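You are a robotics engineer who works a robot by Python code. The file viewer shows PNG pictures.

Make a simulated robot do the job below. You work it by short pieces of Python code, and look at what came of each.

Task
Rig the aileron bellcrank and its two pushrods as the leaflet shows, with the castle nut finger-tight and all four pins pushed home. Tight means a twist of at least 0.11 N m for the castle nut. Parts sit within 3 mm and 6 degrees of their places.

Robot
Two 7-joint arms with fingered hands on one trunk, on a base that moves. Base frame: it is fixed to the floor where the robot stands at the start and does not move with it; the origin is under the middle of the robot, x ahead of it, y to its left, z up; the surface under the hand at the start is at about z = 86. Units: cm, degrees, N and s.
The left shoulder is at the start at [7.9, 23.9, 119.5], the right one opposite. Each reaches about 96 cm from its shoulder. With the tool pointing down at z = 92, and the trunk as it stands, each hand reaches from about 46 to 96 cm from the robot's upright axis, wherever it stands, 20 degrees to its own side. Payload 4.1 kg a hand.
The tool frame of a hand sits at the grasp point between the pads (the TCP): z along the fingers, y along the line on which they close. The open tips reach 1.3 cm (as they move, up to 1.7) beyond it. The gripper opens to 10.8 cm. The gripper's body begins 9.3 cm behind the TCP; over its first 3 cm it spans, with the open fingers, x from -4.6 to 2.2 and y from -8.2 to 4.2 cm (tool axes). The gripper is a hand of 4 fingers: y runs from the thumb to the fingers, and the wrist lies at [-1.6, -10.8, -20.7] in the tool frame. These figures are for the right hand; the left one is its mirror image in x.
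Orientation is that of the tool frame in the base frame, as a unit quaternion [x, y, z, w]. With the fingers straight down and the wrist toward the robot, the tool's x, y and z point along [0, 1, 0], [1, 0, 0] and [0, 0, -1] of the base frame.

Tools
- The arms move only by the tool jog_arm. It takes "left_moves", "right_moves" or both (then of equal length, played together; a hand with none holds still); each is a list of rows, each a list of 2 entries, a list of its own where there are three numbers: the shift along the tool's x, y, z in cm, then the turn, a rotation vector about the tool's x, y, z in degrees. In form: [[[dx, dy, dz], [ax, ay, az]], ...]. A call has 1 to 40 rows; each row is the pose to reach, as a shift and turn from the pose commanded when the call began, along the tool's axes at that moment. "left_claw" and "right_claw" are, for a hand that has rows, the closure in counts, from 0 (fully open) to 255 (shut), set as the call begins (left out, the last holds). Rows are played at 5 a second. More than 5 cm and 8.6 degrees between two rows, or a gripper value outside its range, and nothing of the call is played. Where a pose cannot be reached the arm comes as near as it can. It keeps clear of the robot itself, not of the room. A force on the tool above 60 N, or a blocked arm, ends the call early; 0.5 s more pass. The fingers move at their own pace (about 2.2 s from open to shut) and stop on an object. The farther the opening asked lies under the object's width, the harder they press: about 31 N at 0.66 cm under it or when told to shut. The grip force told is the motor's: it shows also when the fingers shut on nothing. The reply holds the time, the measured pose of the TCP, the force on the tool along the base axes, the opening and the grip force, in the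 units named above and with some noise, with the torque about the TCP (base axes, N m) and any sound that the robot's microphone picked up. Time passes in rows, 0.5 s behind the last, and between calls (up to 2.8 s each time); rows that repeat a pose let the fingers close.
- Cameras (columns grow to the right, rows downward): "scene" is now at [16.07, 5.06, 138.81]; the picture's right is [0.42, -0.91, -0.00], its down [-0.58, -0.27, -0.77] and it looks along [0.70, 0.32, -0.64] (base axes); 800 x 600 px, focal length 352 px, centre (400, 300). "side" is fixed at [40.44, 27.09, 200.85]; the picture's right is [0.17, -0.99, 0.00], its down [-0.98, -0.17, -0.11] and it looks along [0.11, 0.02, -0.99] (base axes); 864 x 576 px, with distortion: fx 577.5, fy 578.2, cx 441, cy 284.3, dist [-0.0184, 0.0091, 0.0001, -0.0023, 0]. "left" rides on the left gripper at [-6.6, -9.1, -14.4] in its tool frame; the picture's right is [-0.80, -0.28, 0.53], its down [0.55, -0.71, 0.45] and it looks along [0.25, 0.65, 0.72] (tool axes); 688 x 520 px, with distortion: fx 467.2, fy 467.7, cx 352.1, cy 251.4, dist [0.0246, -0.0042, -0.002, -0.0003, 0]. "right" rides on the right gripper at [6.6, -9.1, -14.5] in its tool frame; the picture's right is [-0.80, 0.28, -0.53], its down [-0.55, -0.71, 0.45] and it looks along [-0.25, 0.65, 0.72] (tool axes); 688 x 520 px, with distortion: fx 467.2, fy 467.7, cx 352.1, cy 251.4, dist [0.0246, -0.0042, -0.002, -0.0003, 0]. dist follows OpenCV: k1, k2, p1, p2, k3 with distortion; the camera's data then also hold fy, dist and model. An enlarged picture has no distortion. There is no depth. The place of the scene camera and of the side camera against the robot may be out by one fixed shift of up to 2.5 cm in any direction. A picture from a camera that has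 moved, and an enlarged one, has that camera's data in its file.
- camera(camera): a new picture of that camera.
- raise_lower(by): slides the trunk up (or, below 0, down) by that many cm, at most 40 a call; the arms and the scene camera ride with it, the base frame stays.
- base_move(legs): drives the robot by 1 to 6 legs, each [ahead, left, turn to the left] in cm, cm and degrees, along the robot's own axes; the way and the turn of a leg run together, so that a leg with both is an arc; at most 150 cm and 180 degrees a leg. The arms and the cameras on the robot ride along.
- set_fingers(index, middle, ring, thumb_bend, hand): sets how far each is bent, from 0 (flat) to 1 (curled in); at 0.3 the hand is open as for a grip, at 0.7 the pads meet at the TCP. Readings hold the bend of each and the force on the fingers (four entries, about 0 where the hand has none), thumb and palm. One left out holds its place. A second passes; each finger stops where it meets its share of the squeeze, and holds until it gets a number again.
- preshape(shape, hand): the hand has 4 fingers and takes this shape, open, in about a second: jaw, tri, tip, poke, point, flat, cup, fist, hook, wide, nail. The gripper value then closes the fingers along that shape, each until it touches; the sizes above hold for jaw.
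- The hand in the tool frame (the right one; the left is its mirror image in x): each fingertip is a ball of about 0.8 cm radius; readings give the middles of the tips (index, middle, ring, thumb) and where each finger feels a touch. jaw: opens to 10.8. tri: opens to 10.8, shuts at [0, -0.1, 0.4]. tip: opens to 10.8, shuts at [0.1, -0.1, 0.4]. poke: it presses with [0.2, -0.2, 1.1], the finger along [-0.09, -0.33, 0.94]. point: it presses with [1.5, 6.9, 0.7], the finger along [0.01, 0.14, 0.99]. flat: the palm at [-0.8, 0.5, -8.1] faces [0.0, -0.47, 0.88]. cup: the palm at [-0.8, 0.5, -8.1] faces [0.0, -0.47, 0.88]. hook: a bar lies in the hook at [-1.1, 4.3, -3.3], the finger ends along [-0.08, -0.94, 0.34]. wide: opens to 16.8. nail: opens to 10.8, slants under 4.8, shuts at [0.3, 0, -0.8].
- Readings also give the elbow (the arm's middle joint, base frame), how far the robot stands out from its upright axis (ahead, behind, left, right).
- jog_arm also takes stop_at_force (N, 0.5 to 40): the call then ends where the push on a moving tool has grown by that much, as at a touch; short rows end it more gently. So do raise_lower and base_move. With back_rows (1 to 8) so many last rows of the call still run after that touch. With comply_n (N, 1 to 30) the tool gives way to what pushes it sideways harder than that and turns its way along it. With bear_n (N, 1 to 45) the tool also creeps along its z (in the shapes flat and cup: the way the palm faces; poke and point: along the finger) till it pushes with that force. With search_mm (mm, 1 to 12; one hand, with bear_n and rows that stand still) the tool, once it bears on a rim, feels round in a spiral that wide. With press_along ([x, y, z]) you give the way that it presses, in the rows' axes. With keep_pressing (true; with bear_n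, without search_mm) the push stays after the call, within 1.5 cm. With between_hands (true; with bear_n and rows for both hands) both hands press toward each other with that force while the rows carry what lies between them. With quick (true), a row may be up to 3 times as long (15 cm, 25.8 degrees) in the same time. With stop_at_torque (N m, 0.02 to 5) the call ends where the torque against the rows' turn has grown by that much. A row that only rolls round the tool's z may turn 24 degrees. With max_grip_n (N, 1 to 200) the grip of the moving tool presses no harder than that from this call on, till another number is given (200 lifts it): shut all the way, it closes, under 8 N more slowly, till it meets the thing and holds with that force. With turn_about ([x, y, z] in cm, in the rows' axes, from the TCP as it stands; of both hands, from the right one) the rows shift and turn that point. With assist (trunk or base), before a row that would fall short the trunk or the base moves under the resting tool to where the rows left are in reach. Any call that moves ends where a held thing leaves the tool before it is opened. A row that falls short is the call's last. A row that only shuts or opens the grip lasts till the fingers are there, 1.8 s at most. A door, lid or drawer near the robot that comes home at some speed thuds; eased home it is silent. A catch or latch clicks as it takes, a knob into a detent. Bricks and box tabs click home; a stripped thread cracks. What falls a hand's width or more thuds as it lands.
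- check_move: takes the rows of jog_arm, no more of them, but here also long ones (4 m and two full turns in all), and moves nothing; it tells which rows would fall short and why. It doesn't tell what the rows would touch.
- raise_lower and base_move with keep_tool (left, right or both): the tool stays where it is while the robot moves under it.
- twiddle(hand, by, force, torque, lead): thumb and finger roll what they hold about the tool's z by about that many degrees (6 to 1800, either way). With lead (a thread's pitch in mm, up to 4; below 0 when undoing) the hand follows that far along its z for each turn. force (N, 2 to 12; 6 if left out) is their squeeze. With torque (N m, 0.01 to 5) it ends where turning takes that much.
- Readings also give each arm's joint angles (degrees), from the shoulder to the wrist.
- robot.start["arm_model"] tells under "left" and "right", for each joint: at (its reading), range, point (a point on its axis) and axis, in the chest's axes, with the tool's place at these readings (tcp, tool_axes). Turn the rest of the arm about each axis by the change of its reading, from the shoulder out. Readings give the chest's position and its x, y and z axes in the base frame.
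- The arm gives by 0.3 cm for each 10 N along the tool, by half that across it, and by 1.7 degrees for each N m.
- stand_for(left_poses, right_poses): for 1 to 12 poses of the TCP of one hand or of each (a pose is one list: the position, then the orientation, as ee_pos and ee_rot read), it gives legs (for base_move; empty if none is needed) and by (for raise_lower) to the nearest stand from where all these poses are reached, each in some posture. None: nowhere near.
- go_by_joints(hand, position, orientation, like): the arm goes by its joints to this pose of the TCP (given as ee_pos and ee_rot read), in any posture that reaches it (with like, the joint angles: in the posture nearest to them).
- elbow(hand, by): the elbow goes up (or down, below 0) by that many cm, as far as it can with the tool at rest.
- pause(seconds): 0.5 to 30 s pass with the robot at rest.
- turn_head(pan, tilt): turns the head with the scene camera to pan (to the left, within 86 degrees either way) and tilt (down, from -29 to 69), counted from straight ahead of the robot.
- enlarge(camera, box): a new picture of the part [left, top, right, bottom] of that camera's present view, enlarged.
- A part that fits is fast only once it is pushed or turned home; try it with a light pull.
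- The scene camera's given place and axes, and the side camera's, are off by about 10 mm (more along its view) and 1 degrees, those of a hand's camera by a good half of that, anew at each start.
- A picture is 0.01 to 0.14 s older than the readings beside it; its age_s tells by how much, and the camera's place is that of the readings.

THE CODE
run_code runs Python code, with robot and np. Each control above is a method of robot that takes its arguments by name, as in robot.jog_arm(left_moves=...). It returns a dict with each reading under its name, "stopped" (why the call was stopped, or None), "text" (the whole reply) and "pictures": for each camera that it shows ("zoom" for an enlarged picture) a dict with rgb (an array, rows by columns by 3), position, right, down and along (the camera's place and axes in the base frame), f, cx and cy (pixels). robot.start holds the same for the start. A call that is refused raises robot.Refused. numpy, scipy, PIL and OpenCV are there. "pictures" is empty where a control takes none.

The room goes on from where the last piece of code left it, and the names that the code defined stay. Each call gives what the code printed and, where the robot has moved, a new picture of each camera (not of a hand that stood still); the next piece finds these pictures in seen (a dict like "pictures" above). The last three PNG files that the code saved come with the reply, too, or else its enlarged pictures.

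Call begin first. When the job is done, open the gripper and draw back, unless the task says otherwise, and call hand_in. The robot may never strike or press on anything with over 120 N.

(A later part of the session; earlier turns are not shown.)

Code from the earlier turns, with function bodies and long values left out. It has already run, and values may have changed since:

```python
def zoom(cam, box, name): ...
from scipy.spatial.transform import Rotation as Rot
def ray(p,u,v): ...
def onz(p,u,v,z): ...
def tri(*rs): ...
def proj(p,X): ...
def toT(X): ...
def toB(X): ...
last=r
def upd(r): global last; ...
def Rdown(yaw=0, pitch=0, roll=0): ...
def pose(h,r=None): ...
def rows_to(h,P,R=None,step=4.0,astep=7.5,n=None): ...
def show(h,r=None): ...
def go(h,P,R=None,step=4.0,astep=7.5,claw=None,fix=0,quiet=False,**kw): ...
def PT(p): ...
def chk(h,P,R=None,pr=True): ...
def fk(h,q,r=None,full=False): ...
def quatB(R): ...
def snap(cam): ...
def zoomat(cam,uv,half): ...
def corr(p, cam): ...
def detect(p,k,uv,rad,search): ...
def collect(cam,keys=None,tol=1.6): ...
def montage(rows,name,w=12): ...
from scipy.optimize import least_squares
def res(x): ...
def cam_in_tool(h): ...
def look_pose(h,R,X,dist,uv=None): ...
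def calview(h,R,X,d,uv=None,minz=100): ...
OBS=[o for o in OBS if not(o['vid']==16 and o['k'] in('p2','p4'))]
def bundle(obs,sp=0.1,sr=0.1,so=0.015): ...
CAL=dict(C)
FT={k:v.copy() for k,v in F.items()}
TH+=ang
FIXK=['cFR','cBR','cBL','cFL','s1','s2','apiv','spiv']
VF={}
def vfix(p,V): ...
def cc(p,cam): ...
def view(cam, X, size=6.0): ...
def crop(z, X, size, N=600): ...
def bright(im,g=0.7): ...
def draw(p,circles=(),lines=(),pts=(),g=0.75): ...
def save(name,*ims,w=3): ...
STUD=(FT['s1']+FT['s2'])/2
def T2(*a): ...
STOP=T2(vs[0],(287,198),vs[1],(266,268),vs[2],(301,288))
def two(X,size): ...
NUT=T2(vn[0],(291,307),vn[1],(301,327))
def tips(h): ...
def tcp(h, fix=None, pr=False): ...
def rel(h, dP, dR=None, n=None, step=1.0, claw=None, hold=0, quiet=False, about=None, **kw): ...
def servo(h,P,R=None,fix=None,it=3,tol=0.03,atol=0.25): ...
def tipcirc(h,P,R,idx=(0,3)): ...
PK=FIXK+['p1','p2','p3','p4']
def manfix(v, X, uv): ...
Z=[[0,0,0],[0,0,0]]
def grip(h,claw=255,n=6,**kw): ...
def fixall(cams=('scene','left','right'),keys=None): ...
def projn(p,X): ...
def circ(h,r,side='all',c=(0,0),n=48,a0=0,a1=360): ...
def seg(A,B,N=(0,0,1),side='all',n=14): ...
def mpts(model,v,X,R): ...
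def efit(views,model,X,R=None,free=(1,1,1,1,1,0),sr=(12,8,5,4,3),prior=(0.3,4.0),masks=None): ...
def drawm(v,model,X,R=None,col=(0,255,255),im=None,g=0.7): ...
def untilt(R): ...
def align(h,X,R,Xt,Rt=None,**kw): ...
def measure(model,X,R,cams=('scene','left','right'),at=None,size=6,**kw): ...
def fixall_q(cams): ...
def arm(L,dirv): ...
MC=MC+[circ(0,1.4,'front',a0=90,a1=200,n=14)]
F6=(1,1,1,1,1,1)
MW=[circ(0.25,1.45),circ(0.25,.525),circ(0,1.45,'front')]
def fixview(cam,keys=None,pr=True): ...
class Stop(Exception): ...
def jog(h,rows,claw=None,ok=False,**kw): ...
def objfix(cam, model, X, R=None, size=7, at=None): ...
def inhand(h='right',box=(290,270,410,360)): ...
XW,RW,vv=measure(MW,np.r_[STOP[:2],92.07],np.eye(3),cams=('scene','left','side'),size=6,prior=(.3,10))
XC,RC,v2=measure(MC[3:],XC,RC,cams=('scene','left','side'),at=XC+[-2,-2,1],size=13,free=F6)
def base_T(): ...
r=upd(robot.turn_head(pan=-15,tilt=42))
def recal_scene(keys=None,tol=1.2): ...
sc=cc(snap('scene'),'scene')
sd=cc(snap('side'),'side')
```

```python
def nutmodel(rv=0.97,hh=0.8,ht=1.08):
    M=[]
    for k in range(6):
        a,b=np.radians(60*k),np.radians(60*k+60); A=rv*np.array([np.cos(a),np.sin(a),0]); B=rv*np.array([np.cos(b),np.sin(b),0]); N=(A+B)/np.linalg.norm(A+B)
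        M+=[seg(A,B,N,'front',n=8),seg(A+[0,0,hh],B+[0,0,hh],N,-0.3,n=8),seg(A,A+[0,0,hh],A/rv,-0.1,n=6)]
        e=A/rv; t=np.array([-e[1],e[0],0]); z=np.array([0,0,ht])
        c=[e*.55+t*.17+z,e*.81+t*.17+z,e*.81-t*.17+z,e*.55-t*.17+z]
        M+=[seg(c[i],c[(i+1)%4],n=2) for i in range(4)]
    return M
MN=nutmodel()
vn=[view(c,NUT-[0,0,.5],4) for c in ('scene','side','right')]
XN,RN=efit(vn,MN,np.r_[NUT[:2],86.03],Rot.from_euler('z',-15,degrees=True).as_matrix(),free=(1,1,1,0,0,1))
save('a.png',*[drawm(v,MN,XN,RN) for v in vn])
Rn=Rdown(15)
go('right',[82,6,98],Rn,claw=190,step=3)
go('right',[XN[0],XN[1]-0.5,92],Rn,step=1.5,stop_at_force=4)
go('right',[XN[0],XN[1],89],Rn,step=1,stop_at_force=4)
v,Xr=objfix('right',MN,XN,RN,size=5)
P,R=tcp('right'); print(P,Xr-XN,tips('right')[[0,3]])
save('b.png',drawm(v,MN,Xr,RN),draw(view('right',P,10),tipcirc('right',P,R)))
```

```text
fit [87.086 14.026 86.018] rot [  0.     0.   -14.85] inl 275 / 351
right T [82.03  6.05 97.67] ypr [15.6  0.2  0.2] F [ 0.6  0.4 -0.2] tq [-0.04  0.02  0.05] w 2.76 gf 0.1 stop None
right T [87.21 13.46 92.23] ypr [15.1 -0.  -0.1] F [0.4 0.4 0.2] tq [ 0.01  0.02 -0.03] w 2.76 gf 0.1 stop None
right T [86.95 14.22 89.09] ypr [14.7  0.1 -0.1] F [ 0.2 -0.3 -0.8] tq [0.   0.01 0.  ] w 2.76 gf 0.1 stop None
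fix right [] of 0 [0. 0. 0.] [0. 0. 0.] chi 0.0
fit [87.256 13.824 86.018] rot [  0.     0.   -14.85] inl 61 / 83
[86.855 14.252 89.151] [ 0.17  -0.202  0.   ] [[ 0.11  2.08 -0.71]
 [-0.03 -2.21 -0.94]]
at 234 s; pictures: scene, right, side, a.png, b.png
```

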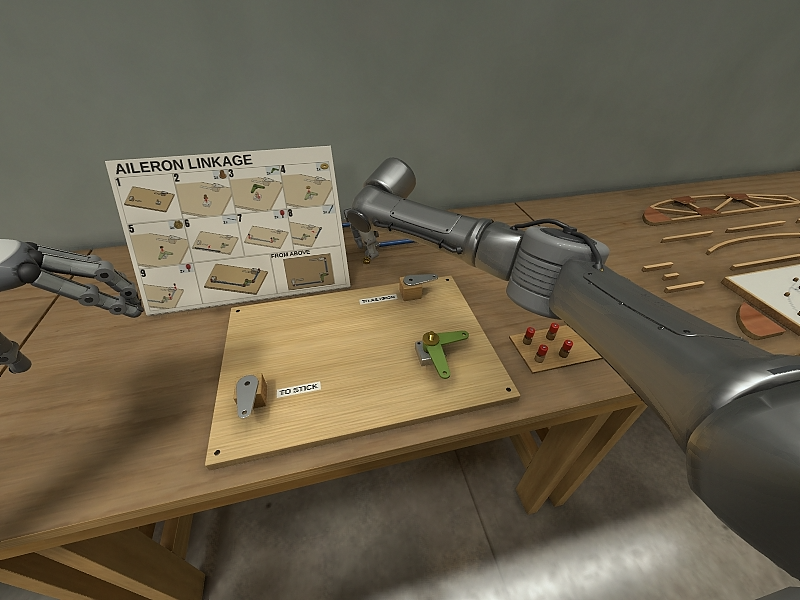

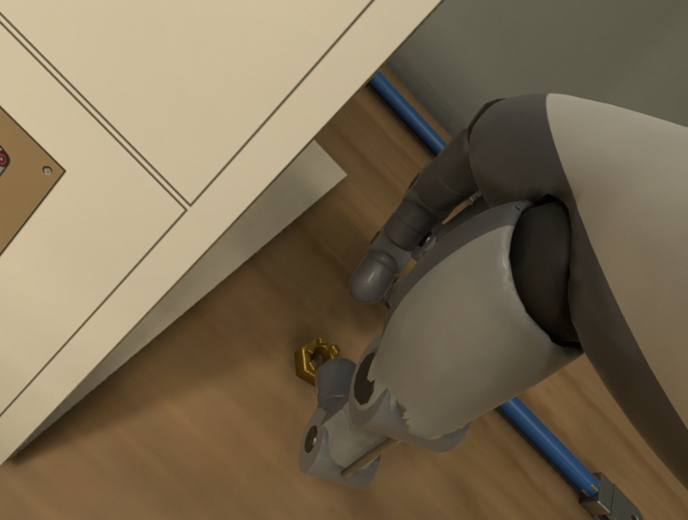

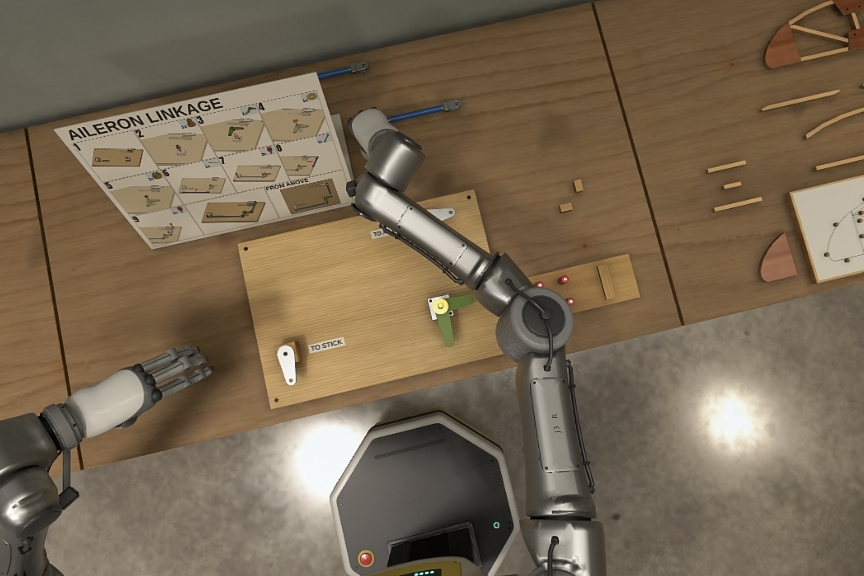

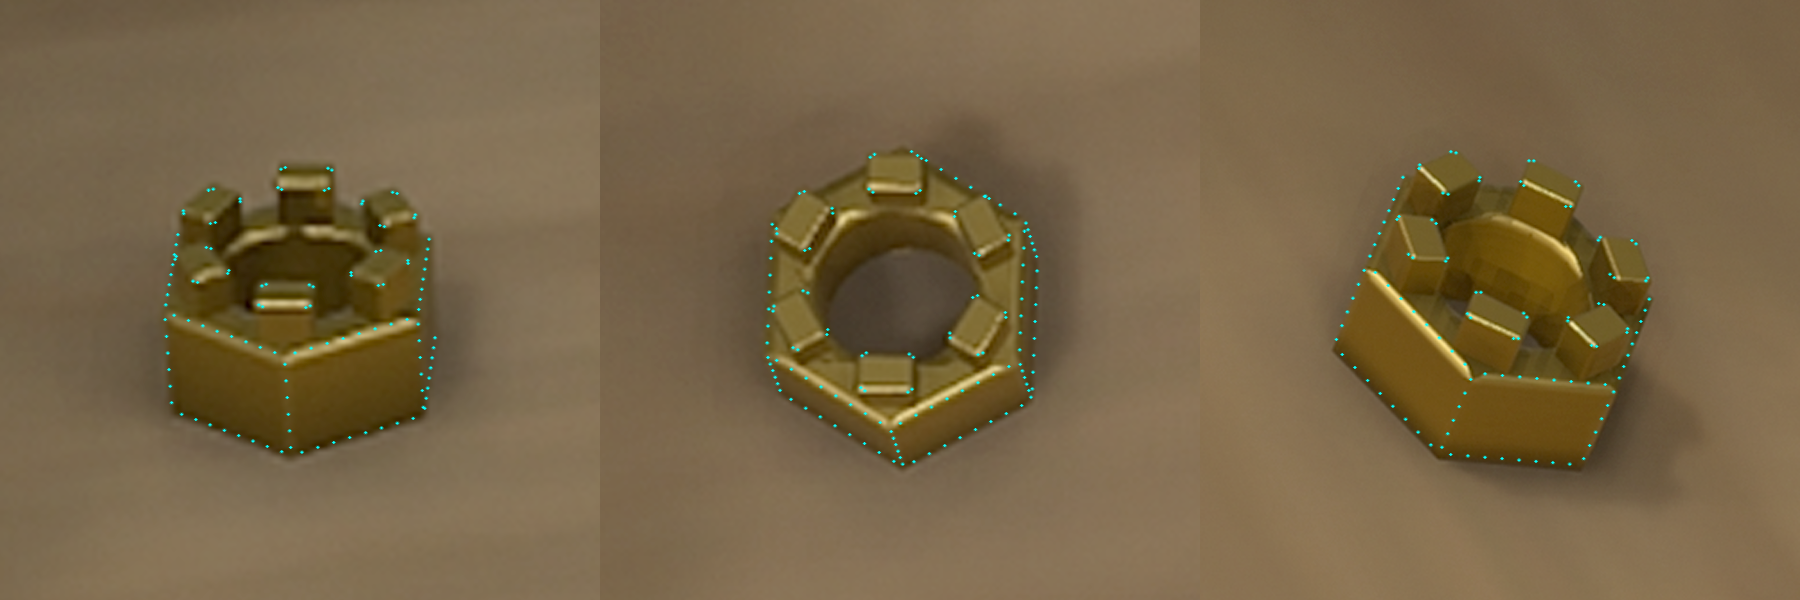

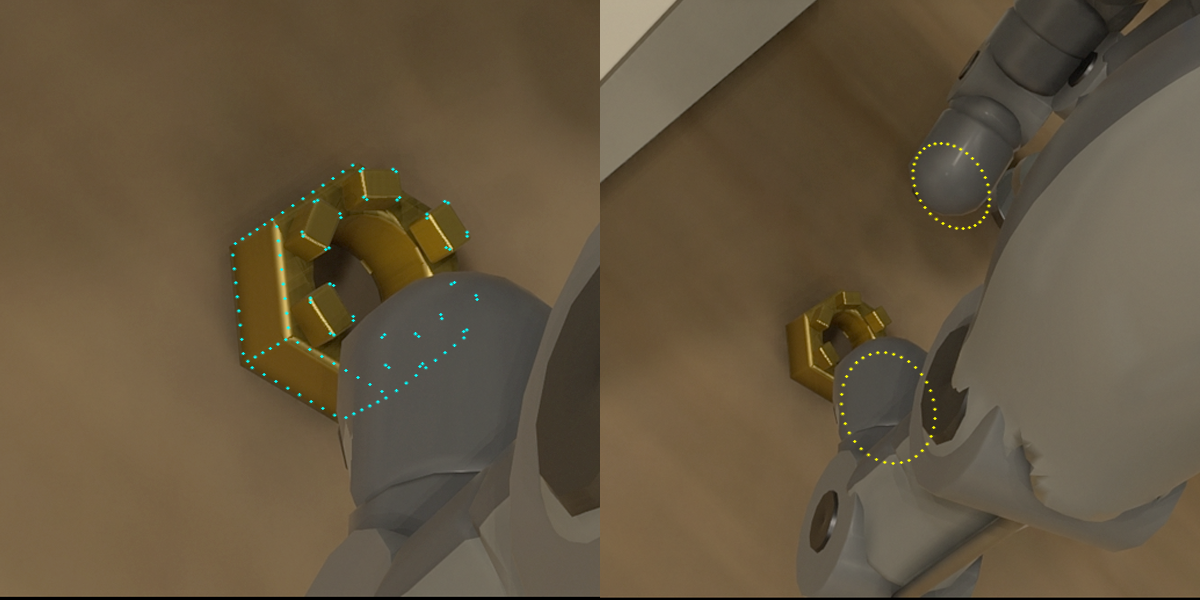

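```python
tg=np.r_[XN[:2]-0.08*Rn[:2,0]-0.12*Rn[:2,1],86.6]
P=0.6*P+0.4*pose('right')[0]
rel('right',np.r_[(tg-P)[:2],-0.8],hold=1)
rel('right',[0,0,tg[2]-P[2]+0.8],step=0.3,stop_at_force=3,hold=1)
v,Xr=objfix('right',MN,XN,RN,size=5)
P,R=tcp('right'); print(P,tg,Xr-XN,tips('right')[[0,3]])
fixview('scene')
save('b.png',drawm(v,MN,Xr,RN),draw(view('right',P,8),tipcirc('right',P,R)),draw(view('scene',P,8),tipcirc('right',P,R)))
```

```text
right T [87.09 13.93 88.32] ypr [14.6  0.1 -0.1] F [ 0.2  0.1 -0.2] tq [-0.01  0.04 -0.01] w 2.76 gf 0.0 stop None
right T [87.18 13.93 86.59] ypr [14.6  0.1 -0.2] F [ 0.5  0.4 -0.3] tq [ 0.02 -0.01  0.02] w 2.76 gf 0.1 stop None
fix right [] of 0 [0. 0. 0.] [0. 0. 0.] chi 0.0
fit [87.225 13.971 86.018] rot [  0.     0.   -14.85] inl 79 / 100
[87.119 13.869 86.543] [86.991 13.918 86.6  ] [ 0.139 -0.055  0.   ] [[ 0.11  2.08 -0.71]
 [-0.03 -2.21 -0.94]]
fix scene ['cFR', 'cBR', 'cBL', 'cFL', 's1', 'spiv'] of 6 [ 0.008 -0.005  0.018] [0.012 0.017 0.005] chi 3.0
at 236 s; pictures: scene, right, side, b.png
```

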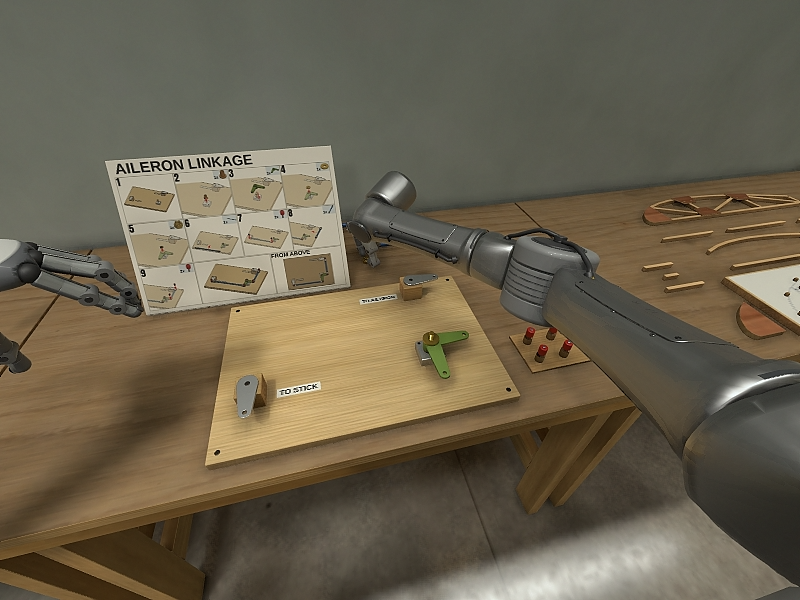

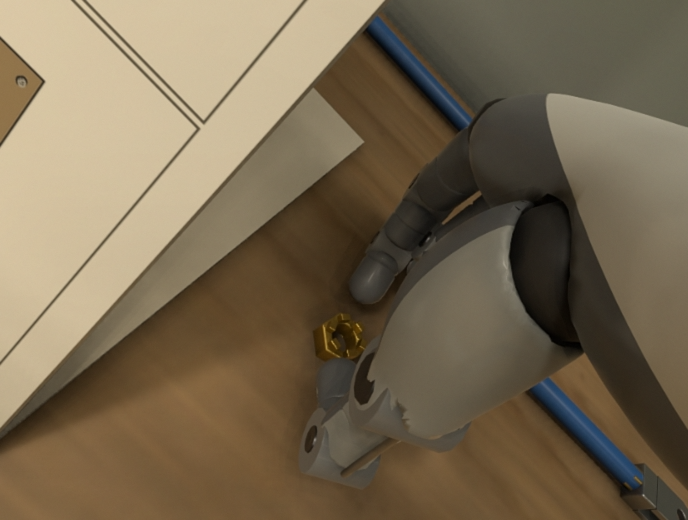

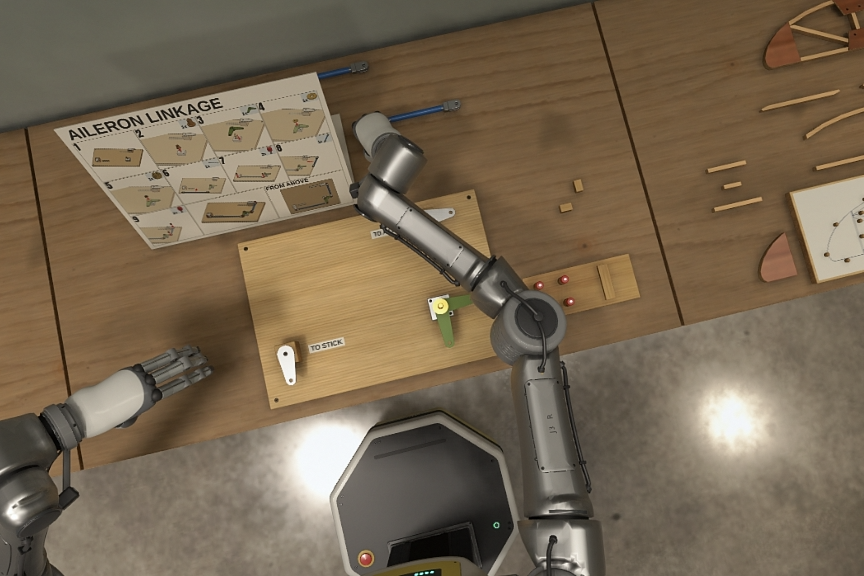

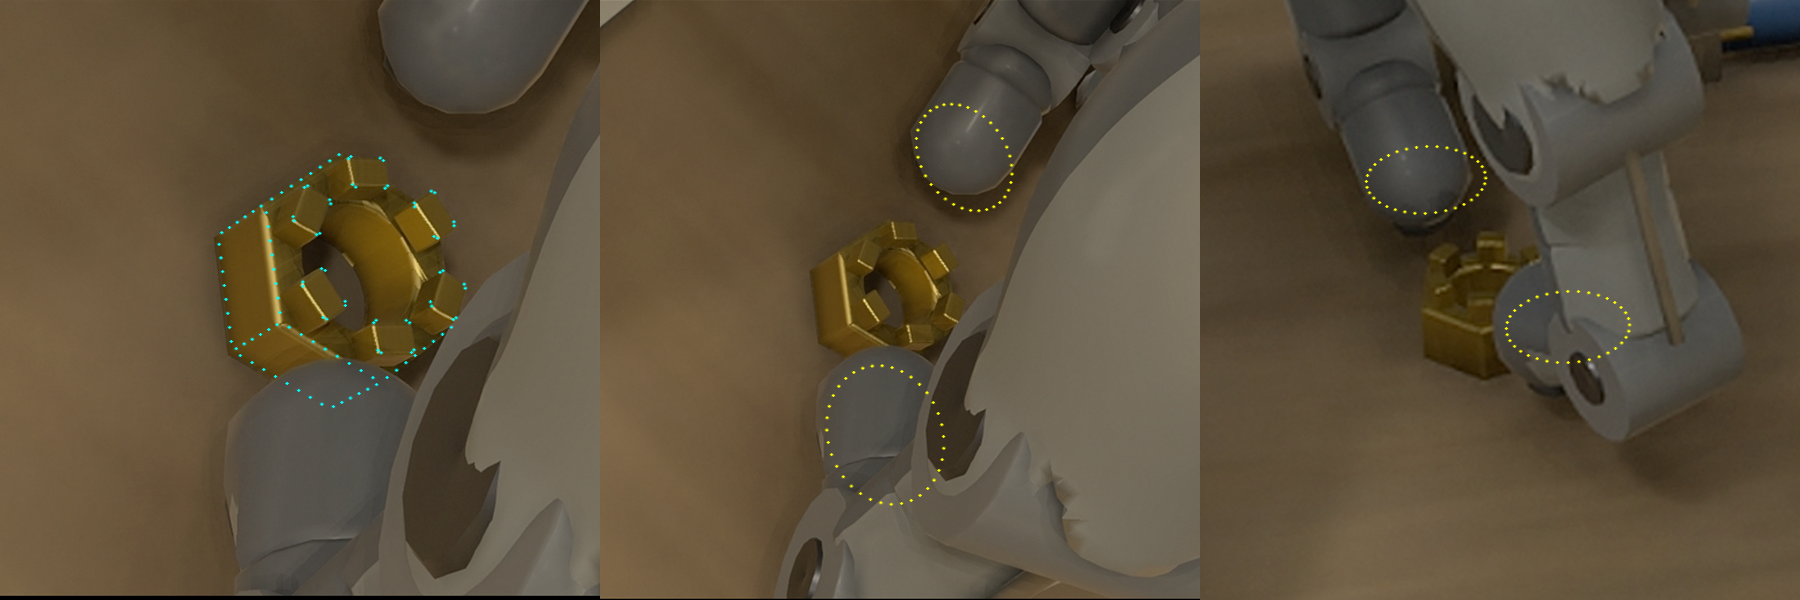

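```python
rel('right',[-0.12,0.02,-0.2],hold=1,stop_at_force=3)
r=jog('right',[Z]*8,bear_n=3); show('right'); print(tips('right')[[0,3]],r['right_finger forces'])
r=jog('right',[Z]*8,255,bear_n=3,max_grip_n=6); show('right'); print(tips('right')[[0,3]],r['right_finger forces'])
i0=inhand()
r=rel('right',[0,0,0.8],step=0.8,hold=1); print(tips('right')[[0,3]],r['right_finger forces'])
i1=inhand()
r=rel('right',[0,-0.5,0.5],step=0.2,hold=8); print(tips('right')[[0,3]],r['right_finger forces'])
i2=inhand()
save('a.png',i0,i1,i2)
fixview('scene',None,False); P,R=tcp('right')
save('b.png',view('scene',P,6),view('right',P,6))
```

```text
right T [87.07 13.82 86.47] ypr [14.6  0.1 -0.2] F [-0.9 -0.5 -1.2] tq [ 0.01 -0.    0.  ] w 2.76 gf 0.0 stop None
right T [87.05 13.76 86.08] ypr [14.6 -0.3 -0.3] F [ 0.1 -0.5  1.8] tq [ 0.05 -0.06  0.  ] w 2.77 gf 0.0 stop None
[[ 0.14  2.13 -0.75]
 [-0.03 -2.21 -0.94]] [3.2, 0.0, 0.1, 0.1, 0.0, 0.0]
right T [87.14 13.9  86.05] ypr [14.6 -0.2 -0.1] F [0.5 0.4 2.8] tq [ 0.03 -0.01 -0.01] w 1.33 gf 6.4 stop None
[[ 0.16  1.39 -0.74]
 [ 0.18 -1.37 -0.87]] [6.9, 0.1, 0.0, 0.0, 5.2, 0.0]
right T [87.09 13.85 86.8 ] ypr [14.5 -0.1 -0.1] F [-0.2  0.4 -0.6] tq [-0.01  0.03  0.03] w 1.25 gf 5.8 stop None
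[[ 0.16  1.39 -0.74]
 [ 0.18 -1.37 -0.87]] [4.8, 0.1, 0.1, 0.1, 4.7, 0.0]
right T [87.2  13.24 87.27] ypr [14.5 -0.1 -0.1] F [-0.1 -0.2 -0.3] tq [-0.01  0.02 -0.01] w 1.26 gf 5.9 stop None
[[ 0.16  1.39 -0.74]
 [ 0.18 -1.37 -0.87]] [4.6, 0.0, 0.1, 0.1, 4.6, 0.1]
at 245 s; pictures: scene, right, side, a.png, b.png
```

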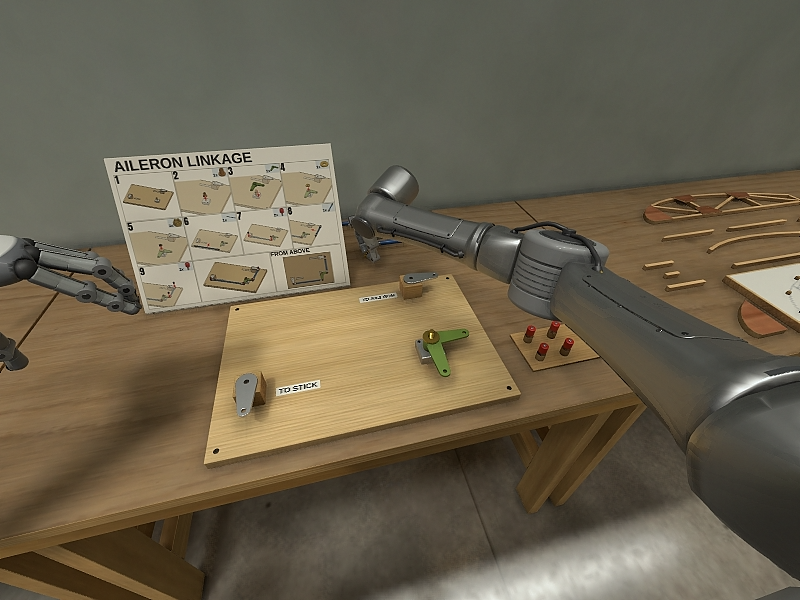

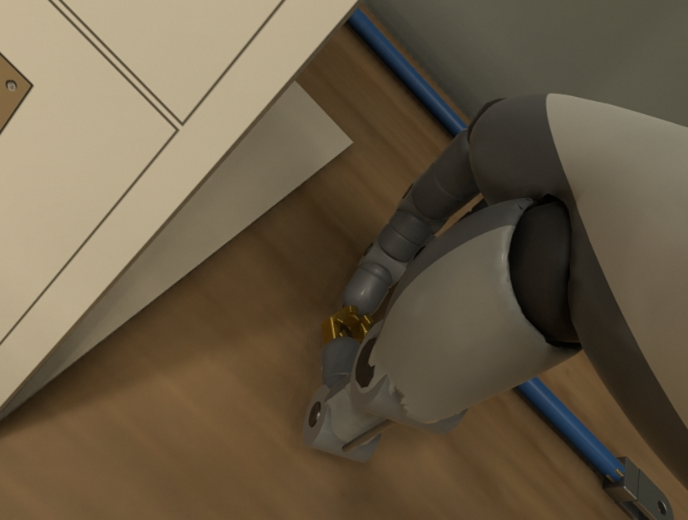

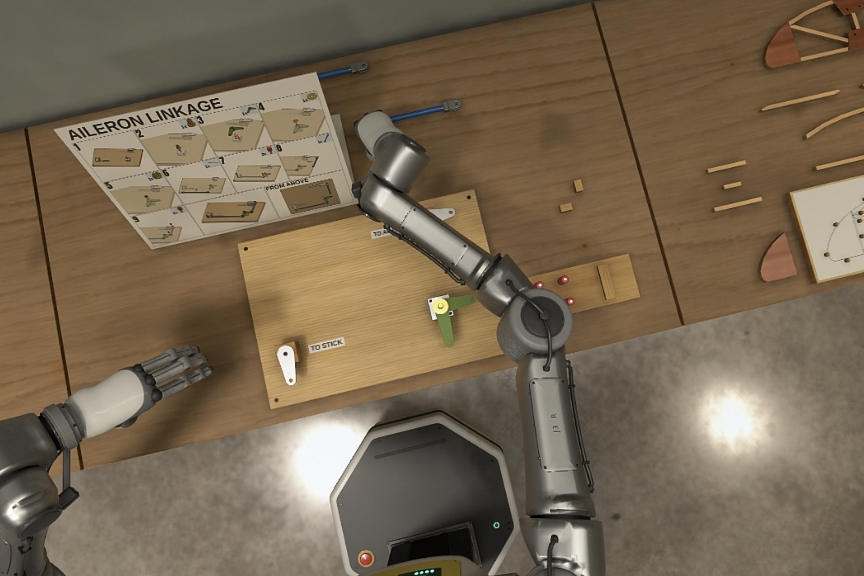

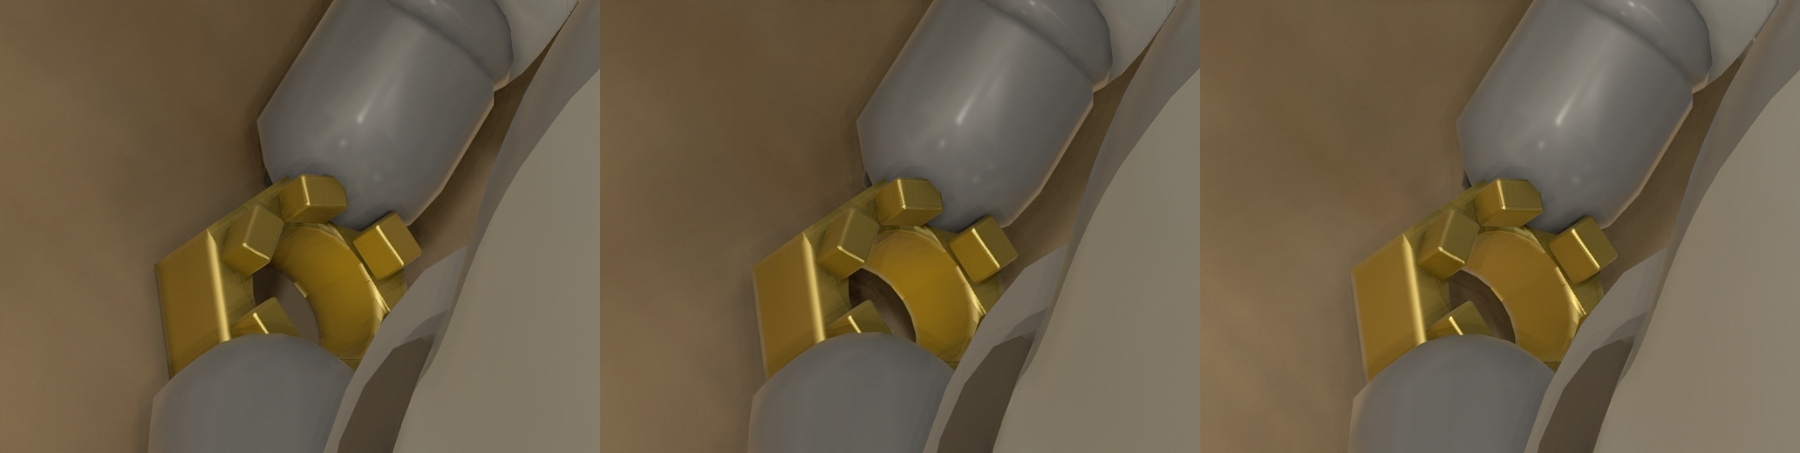

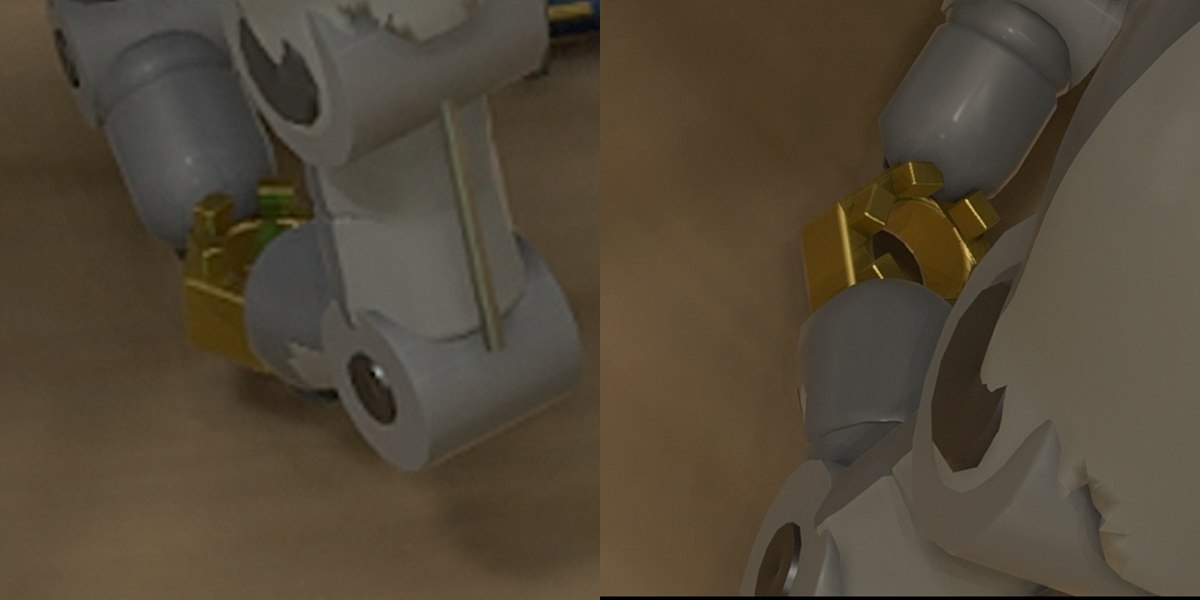

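```python
r=rel('right',[-3,-2,7.8],step=0.8); print(r['right_finger forces'])
i0=inhand()
Rn2=Rdown(45)
r=go('right',[STUD[0]+4,STUD[1],95.2],Rn2,step=1.0); print(r['right_finger forces'])
r=go('right',[STUD[0],STUD[1]-0.1,94.5],Rn2,step=0.6); print(r['right_finger forces'])
i1=inhand()
Rl=Rdown(-70,-28); Pl=look_pose('left',Rl,STOP+[0,0,0.0],33,(470,290)); print(Pl)
print(chk('left',Pl,Rl,False)['text'][:200])
go('left',Pl+[0,0,3],Rl); go('left',Pl,Rl)
fixall()
P,R=tcp('right'); print(P)
vv=[view(c,P+[0,0,.3],5) for c in ('scene','left','right')]
RN=Rot.from_euler('z',15,degrees=True).as_matrix()
XN=P+R@[0.15,0.15,0]
save('b.png',i0,i1)
save('a.png',*[drawm(v,MN,XN,RN) for v in vv])
```

```text
right T [83.89 11.35 95.11] ypr [14.5 -0.1 -0.2] F [-0.2  0.4  0.3] tq [ 0.04  0.01 -0.04] w 1.3 gf 5.7 stop None
[5.0, 0.1, 0.0, 0.0, 5.0, 0.0]
right T [57.76  8.04 95.07] ypr [45.4 -0.   0.5] F [-0.5  0.   0.9] tq [-0.03  0.01 -0.03] w 1.3 gf 6.5 stop None
[4.7, 0.1, 0.0, 0.0, 4.9, 0.1]
right T [53.62  8.17 94.53] ypr [44.9 -0.2  0. ] F [-0.3 -0.5  0.5] tq [ 0.02  0.01 -0.02] w 1.18 gf 5.9 stop None
[4.9, 0.1, 0.0, 0.1, 4.9, 0.1]
[ 52.546  21.803 102.399]
every row is in reach
left fingertips at the last pose, as now bent (base frame): [[42.6, 36.4, 104.9], [44.1, 37.6, 105.0], [45.2, 39.0, 105.3], [36.3, 45.3, 99.3]]
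left T [ 52.51  21.88 105.52] ypr [-69.9 -28.   -0.2] F [-0.3  1.   0.9] tq [ 0.01 -0.02 -0.04] w 10.75 gf 0.2 stop None
left T [ 52.61  21.81 102.31] ypr [-70.1 -28.1   0.3] F [0.4 0.7 0.1] tq [-0.01 -0.02  0.  ] w 10.75 gf 0.1 stop None
fix scene ['cFR', 'cBL', 'cFL', 'spiv'] of 4 [ 0.007  0.01  -0.008] [-0.005  0.002  0.013] chi 1.8
fix left ['cFR', 'cBR', 'apiv'] of 3 [0.058 0.005 0.071] [-0.025  0.033  0.075] chi 2.4
fix right ['cBR', 's2'] of 2 [-0.166  0.042 -0.083] [ 0.012  0.062 -0.013] chi 5.2
[53.717  8.077 94.355]
at 260 s; pictures: scene, right, left, side, b.png, a.png
```

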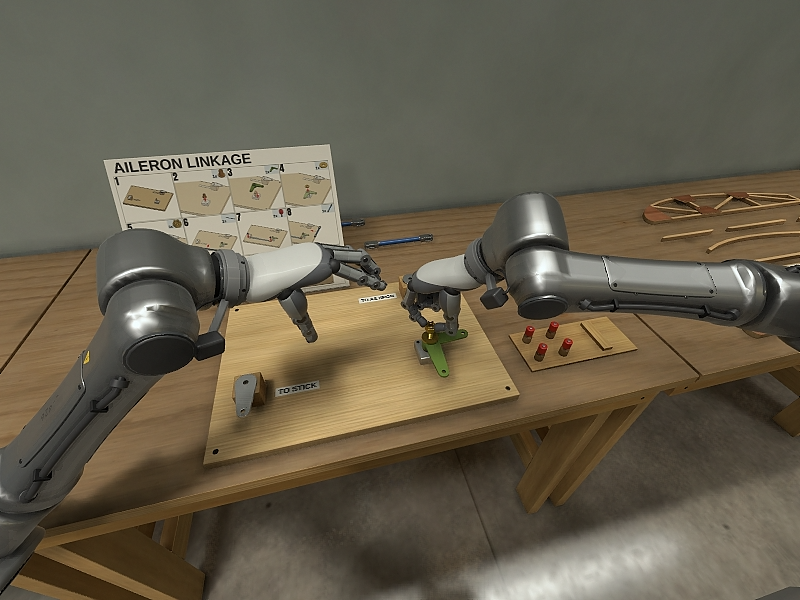

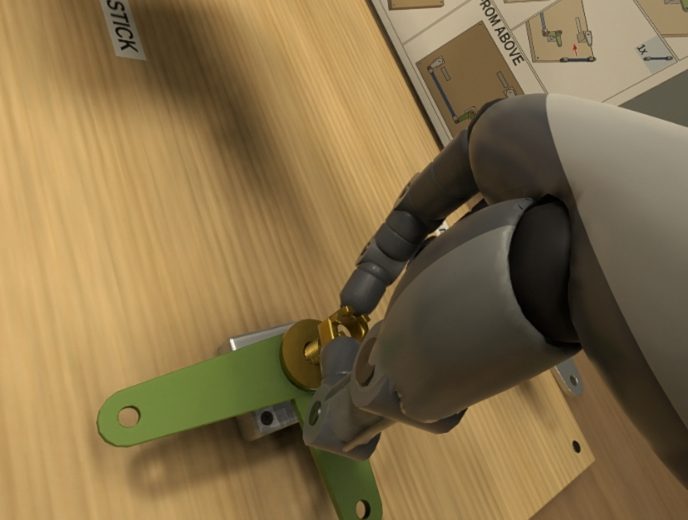

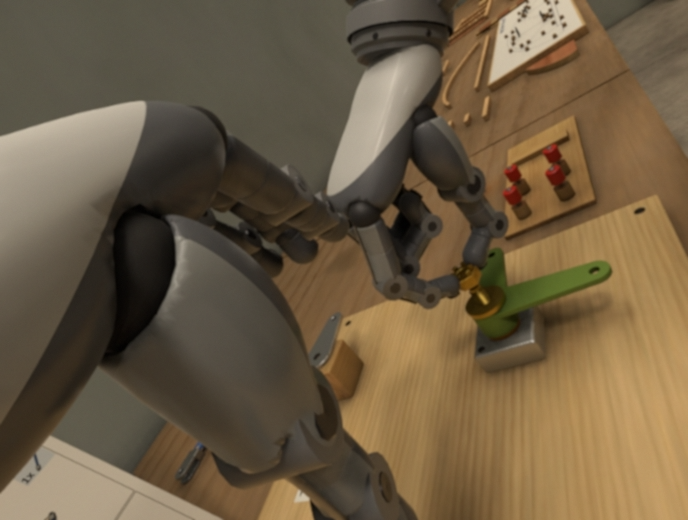

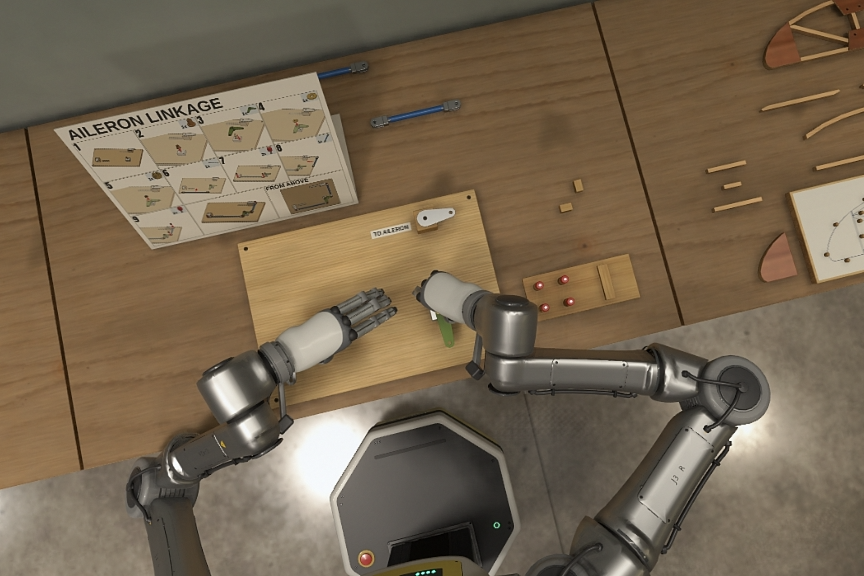

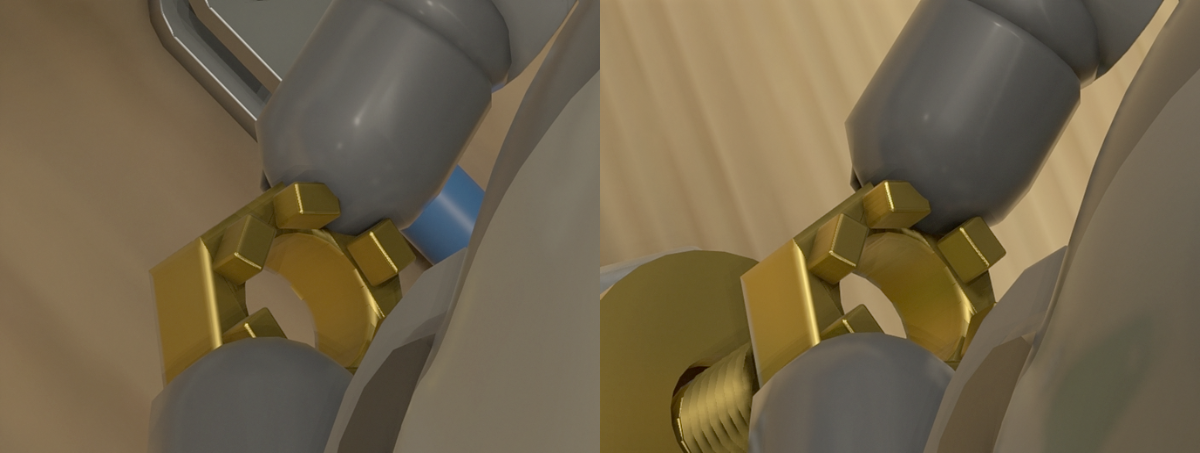

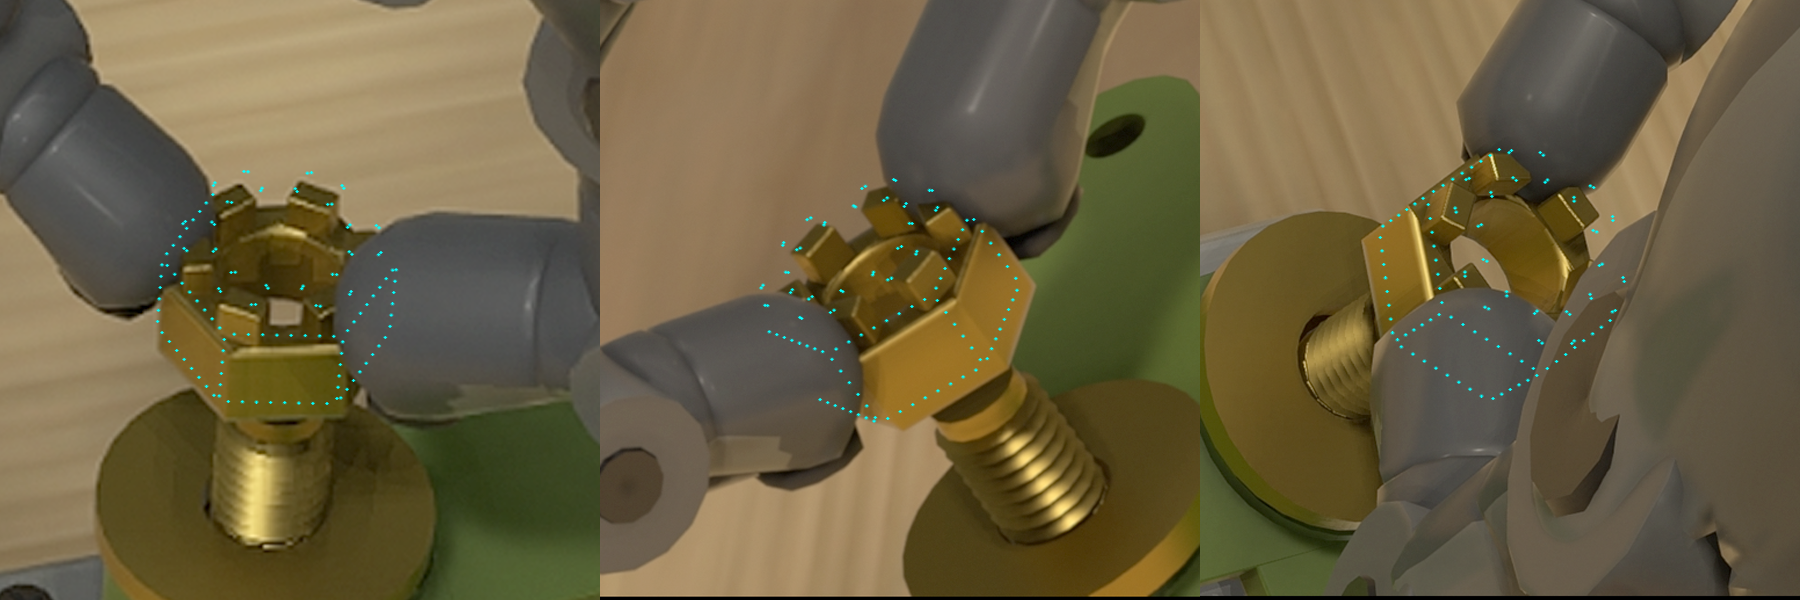

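```python
a=T2(vv[0],(226,418),vv[1],(307,428)); b=T2(vv[0],(346,418),vv[1],(408,369))
mid=(a+b)/2; XN=mid-RN@(0.84*np.array([np.cos(np.radians(150)),np.sin(np.radians(150)),0]))
XN,RN=efit(vv,MN,XN,RN,free=F6,prior=(.3,8)); print(XN-STOP)
save('a.png',*[drawm(v,MN,XN,RN) for v in vv])
for i in range(4):
    XN,RN=align('right',XN,RN,STOP+[0,0,0.35-0.08*i])
    XN,RN,vv=measure(MN,XN,RN,size=5,free=F6,prior=(.3,6),sr=(16,12,8,5,4,3)); print(XN-STOP,last['right_finger forces'])
    if np.linalg.norm((XN-STOP)[:2])<0.045: break
save('b.png',*[drawm(v,MN,XN,RN) for v in vv])
```

```text
[53.903  8.623 93.588] [0.292 0.292]
[53.491  7.652 93.352] [0.001 0.001]
fit [54.403  7.923 93.447] rot [-2.98  0.95 14.17] inl 119 / 184
[ 0.765 -0.284 -0.232]
right T [53.02  8.42 95.09] ypr [44.9 -2.9  1.4] F [-0.8  0.2  0.5] tq [-0.01 -0.02  0.02] w 1.18 gf 6.2 stop None
fit [53.681  8.297 93.881] rot [ 6.67  7.35 18.39] inl 134 / 184
[0.042 0.09  0.203] [5.6, 0.0, 0.1, 0.0, 5.7, 0.1]
right T [52.78  8.51 94.98] ypr [45.5 -5.1 -8.2] F [-0.5  0.   0. ] tq [ 0.01 -0.02 -0.01] w 1.18 gf 5.9 stop None
fit [53.641  8.023 93.961] rot [-9.76  4.5  15.04] inl 107 / 151
[ 0.002 -0.184  0.283] [5.3, 0.0, 0.1, 0.0, 5.4, 0.0]
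right T [52.72  8.34 94.88] ypr [ 44.8 -14.2  -3.4] F [ 0.3  0.3 -0.6] tq [0.01 0.02 0.  ] w 1.18 gf 6.4 stop None
fit [53.604  8.176 93.863] rot [-0.47 -1.87 16.74] inl 108 / 154
[-0.035 -0.031  0.185] [5.2, 0.0, 0.0, 0.0, 5.3, 0.0]
right T [52.71  8.55 94.9 ] ypr [ 44.3 -13.2  -1.5] F [-0.3  0.  -0.4] tq [-0.04 -0.02  0.01] w 1.18 gf 6.2 stop None
fit [53.632  8.22  93.703] rot [ 2.5   0.11 18.55] inl 114 / 151
[-0.007  0.013  0.025] [5.2, 0.1, 0.1, 0.1, 5.2, 0.0]
at 265 s; pictures: scene, right, side, a.png, b.png
```

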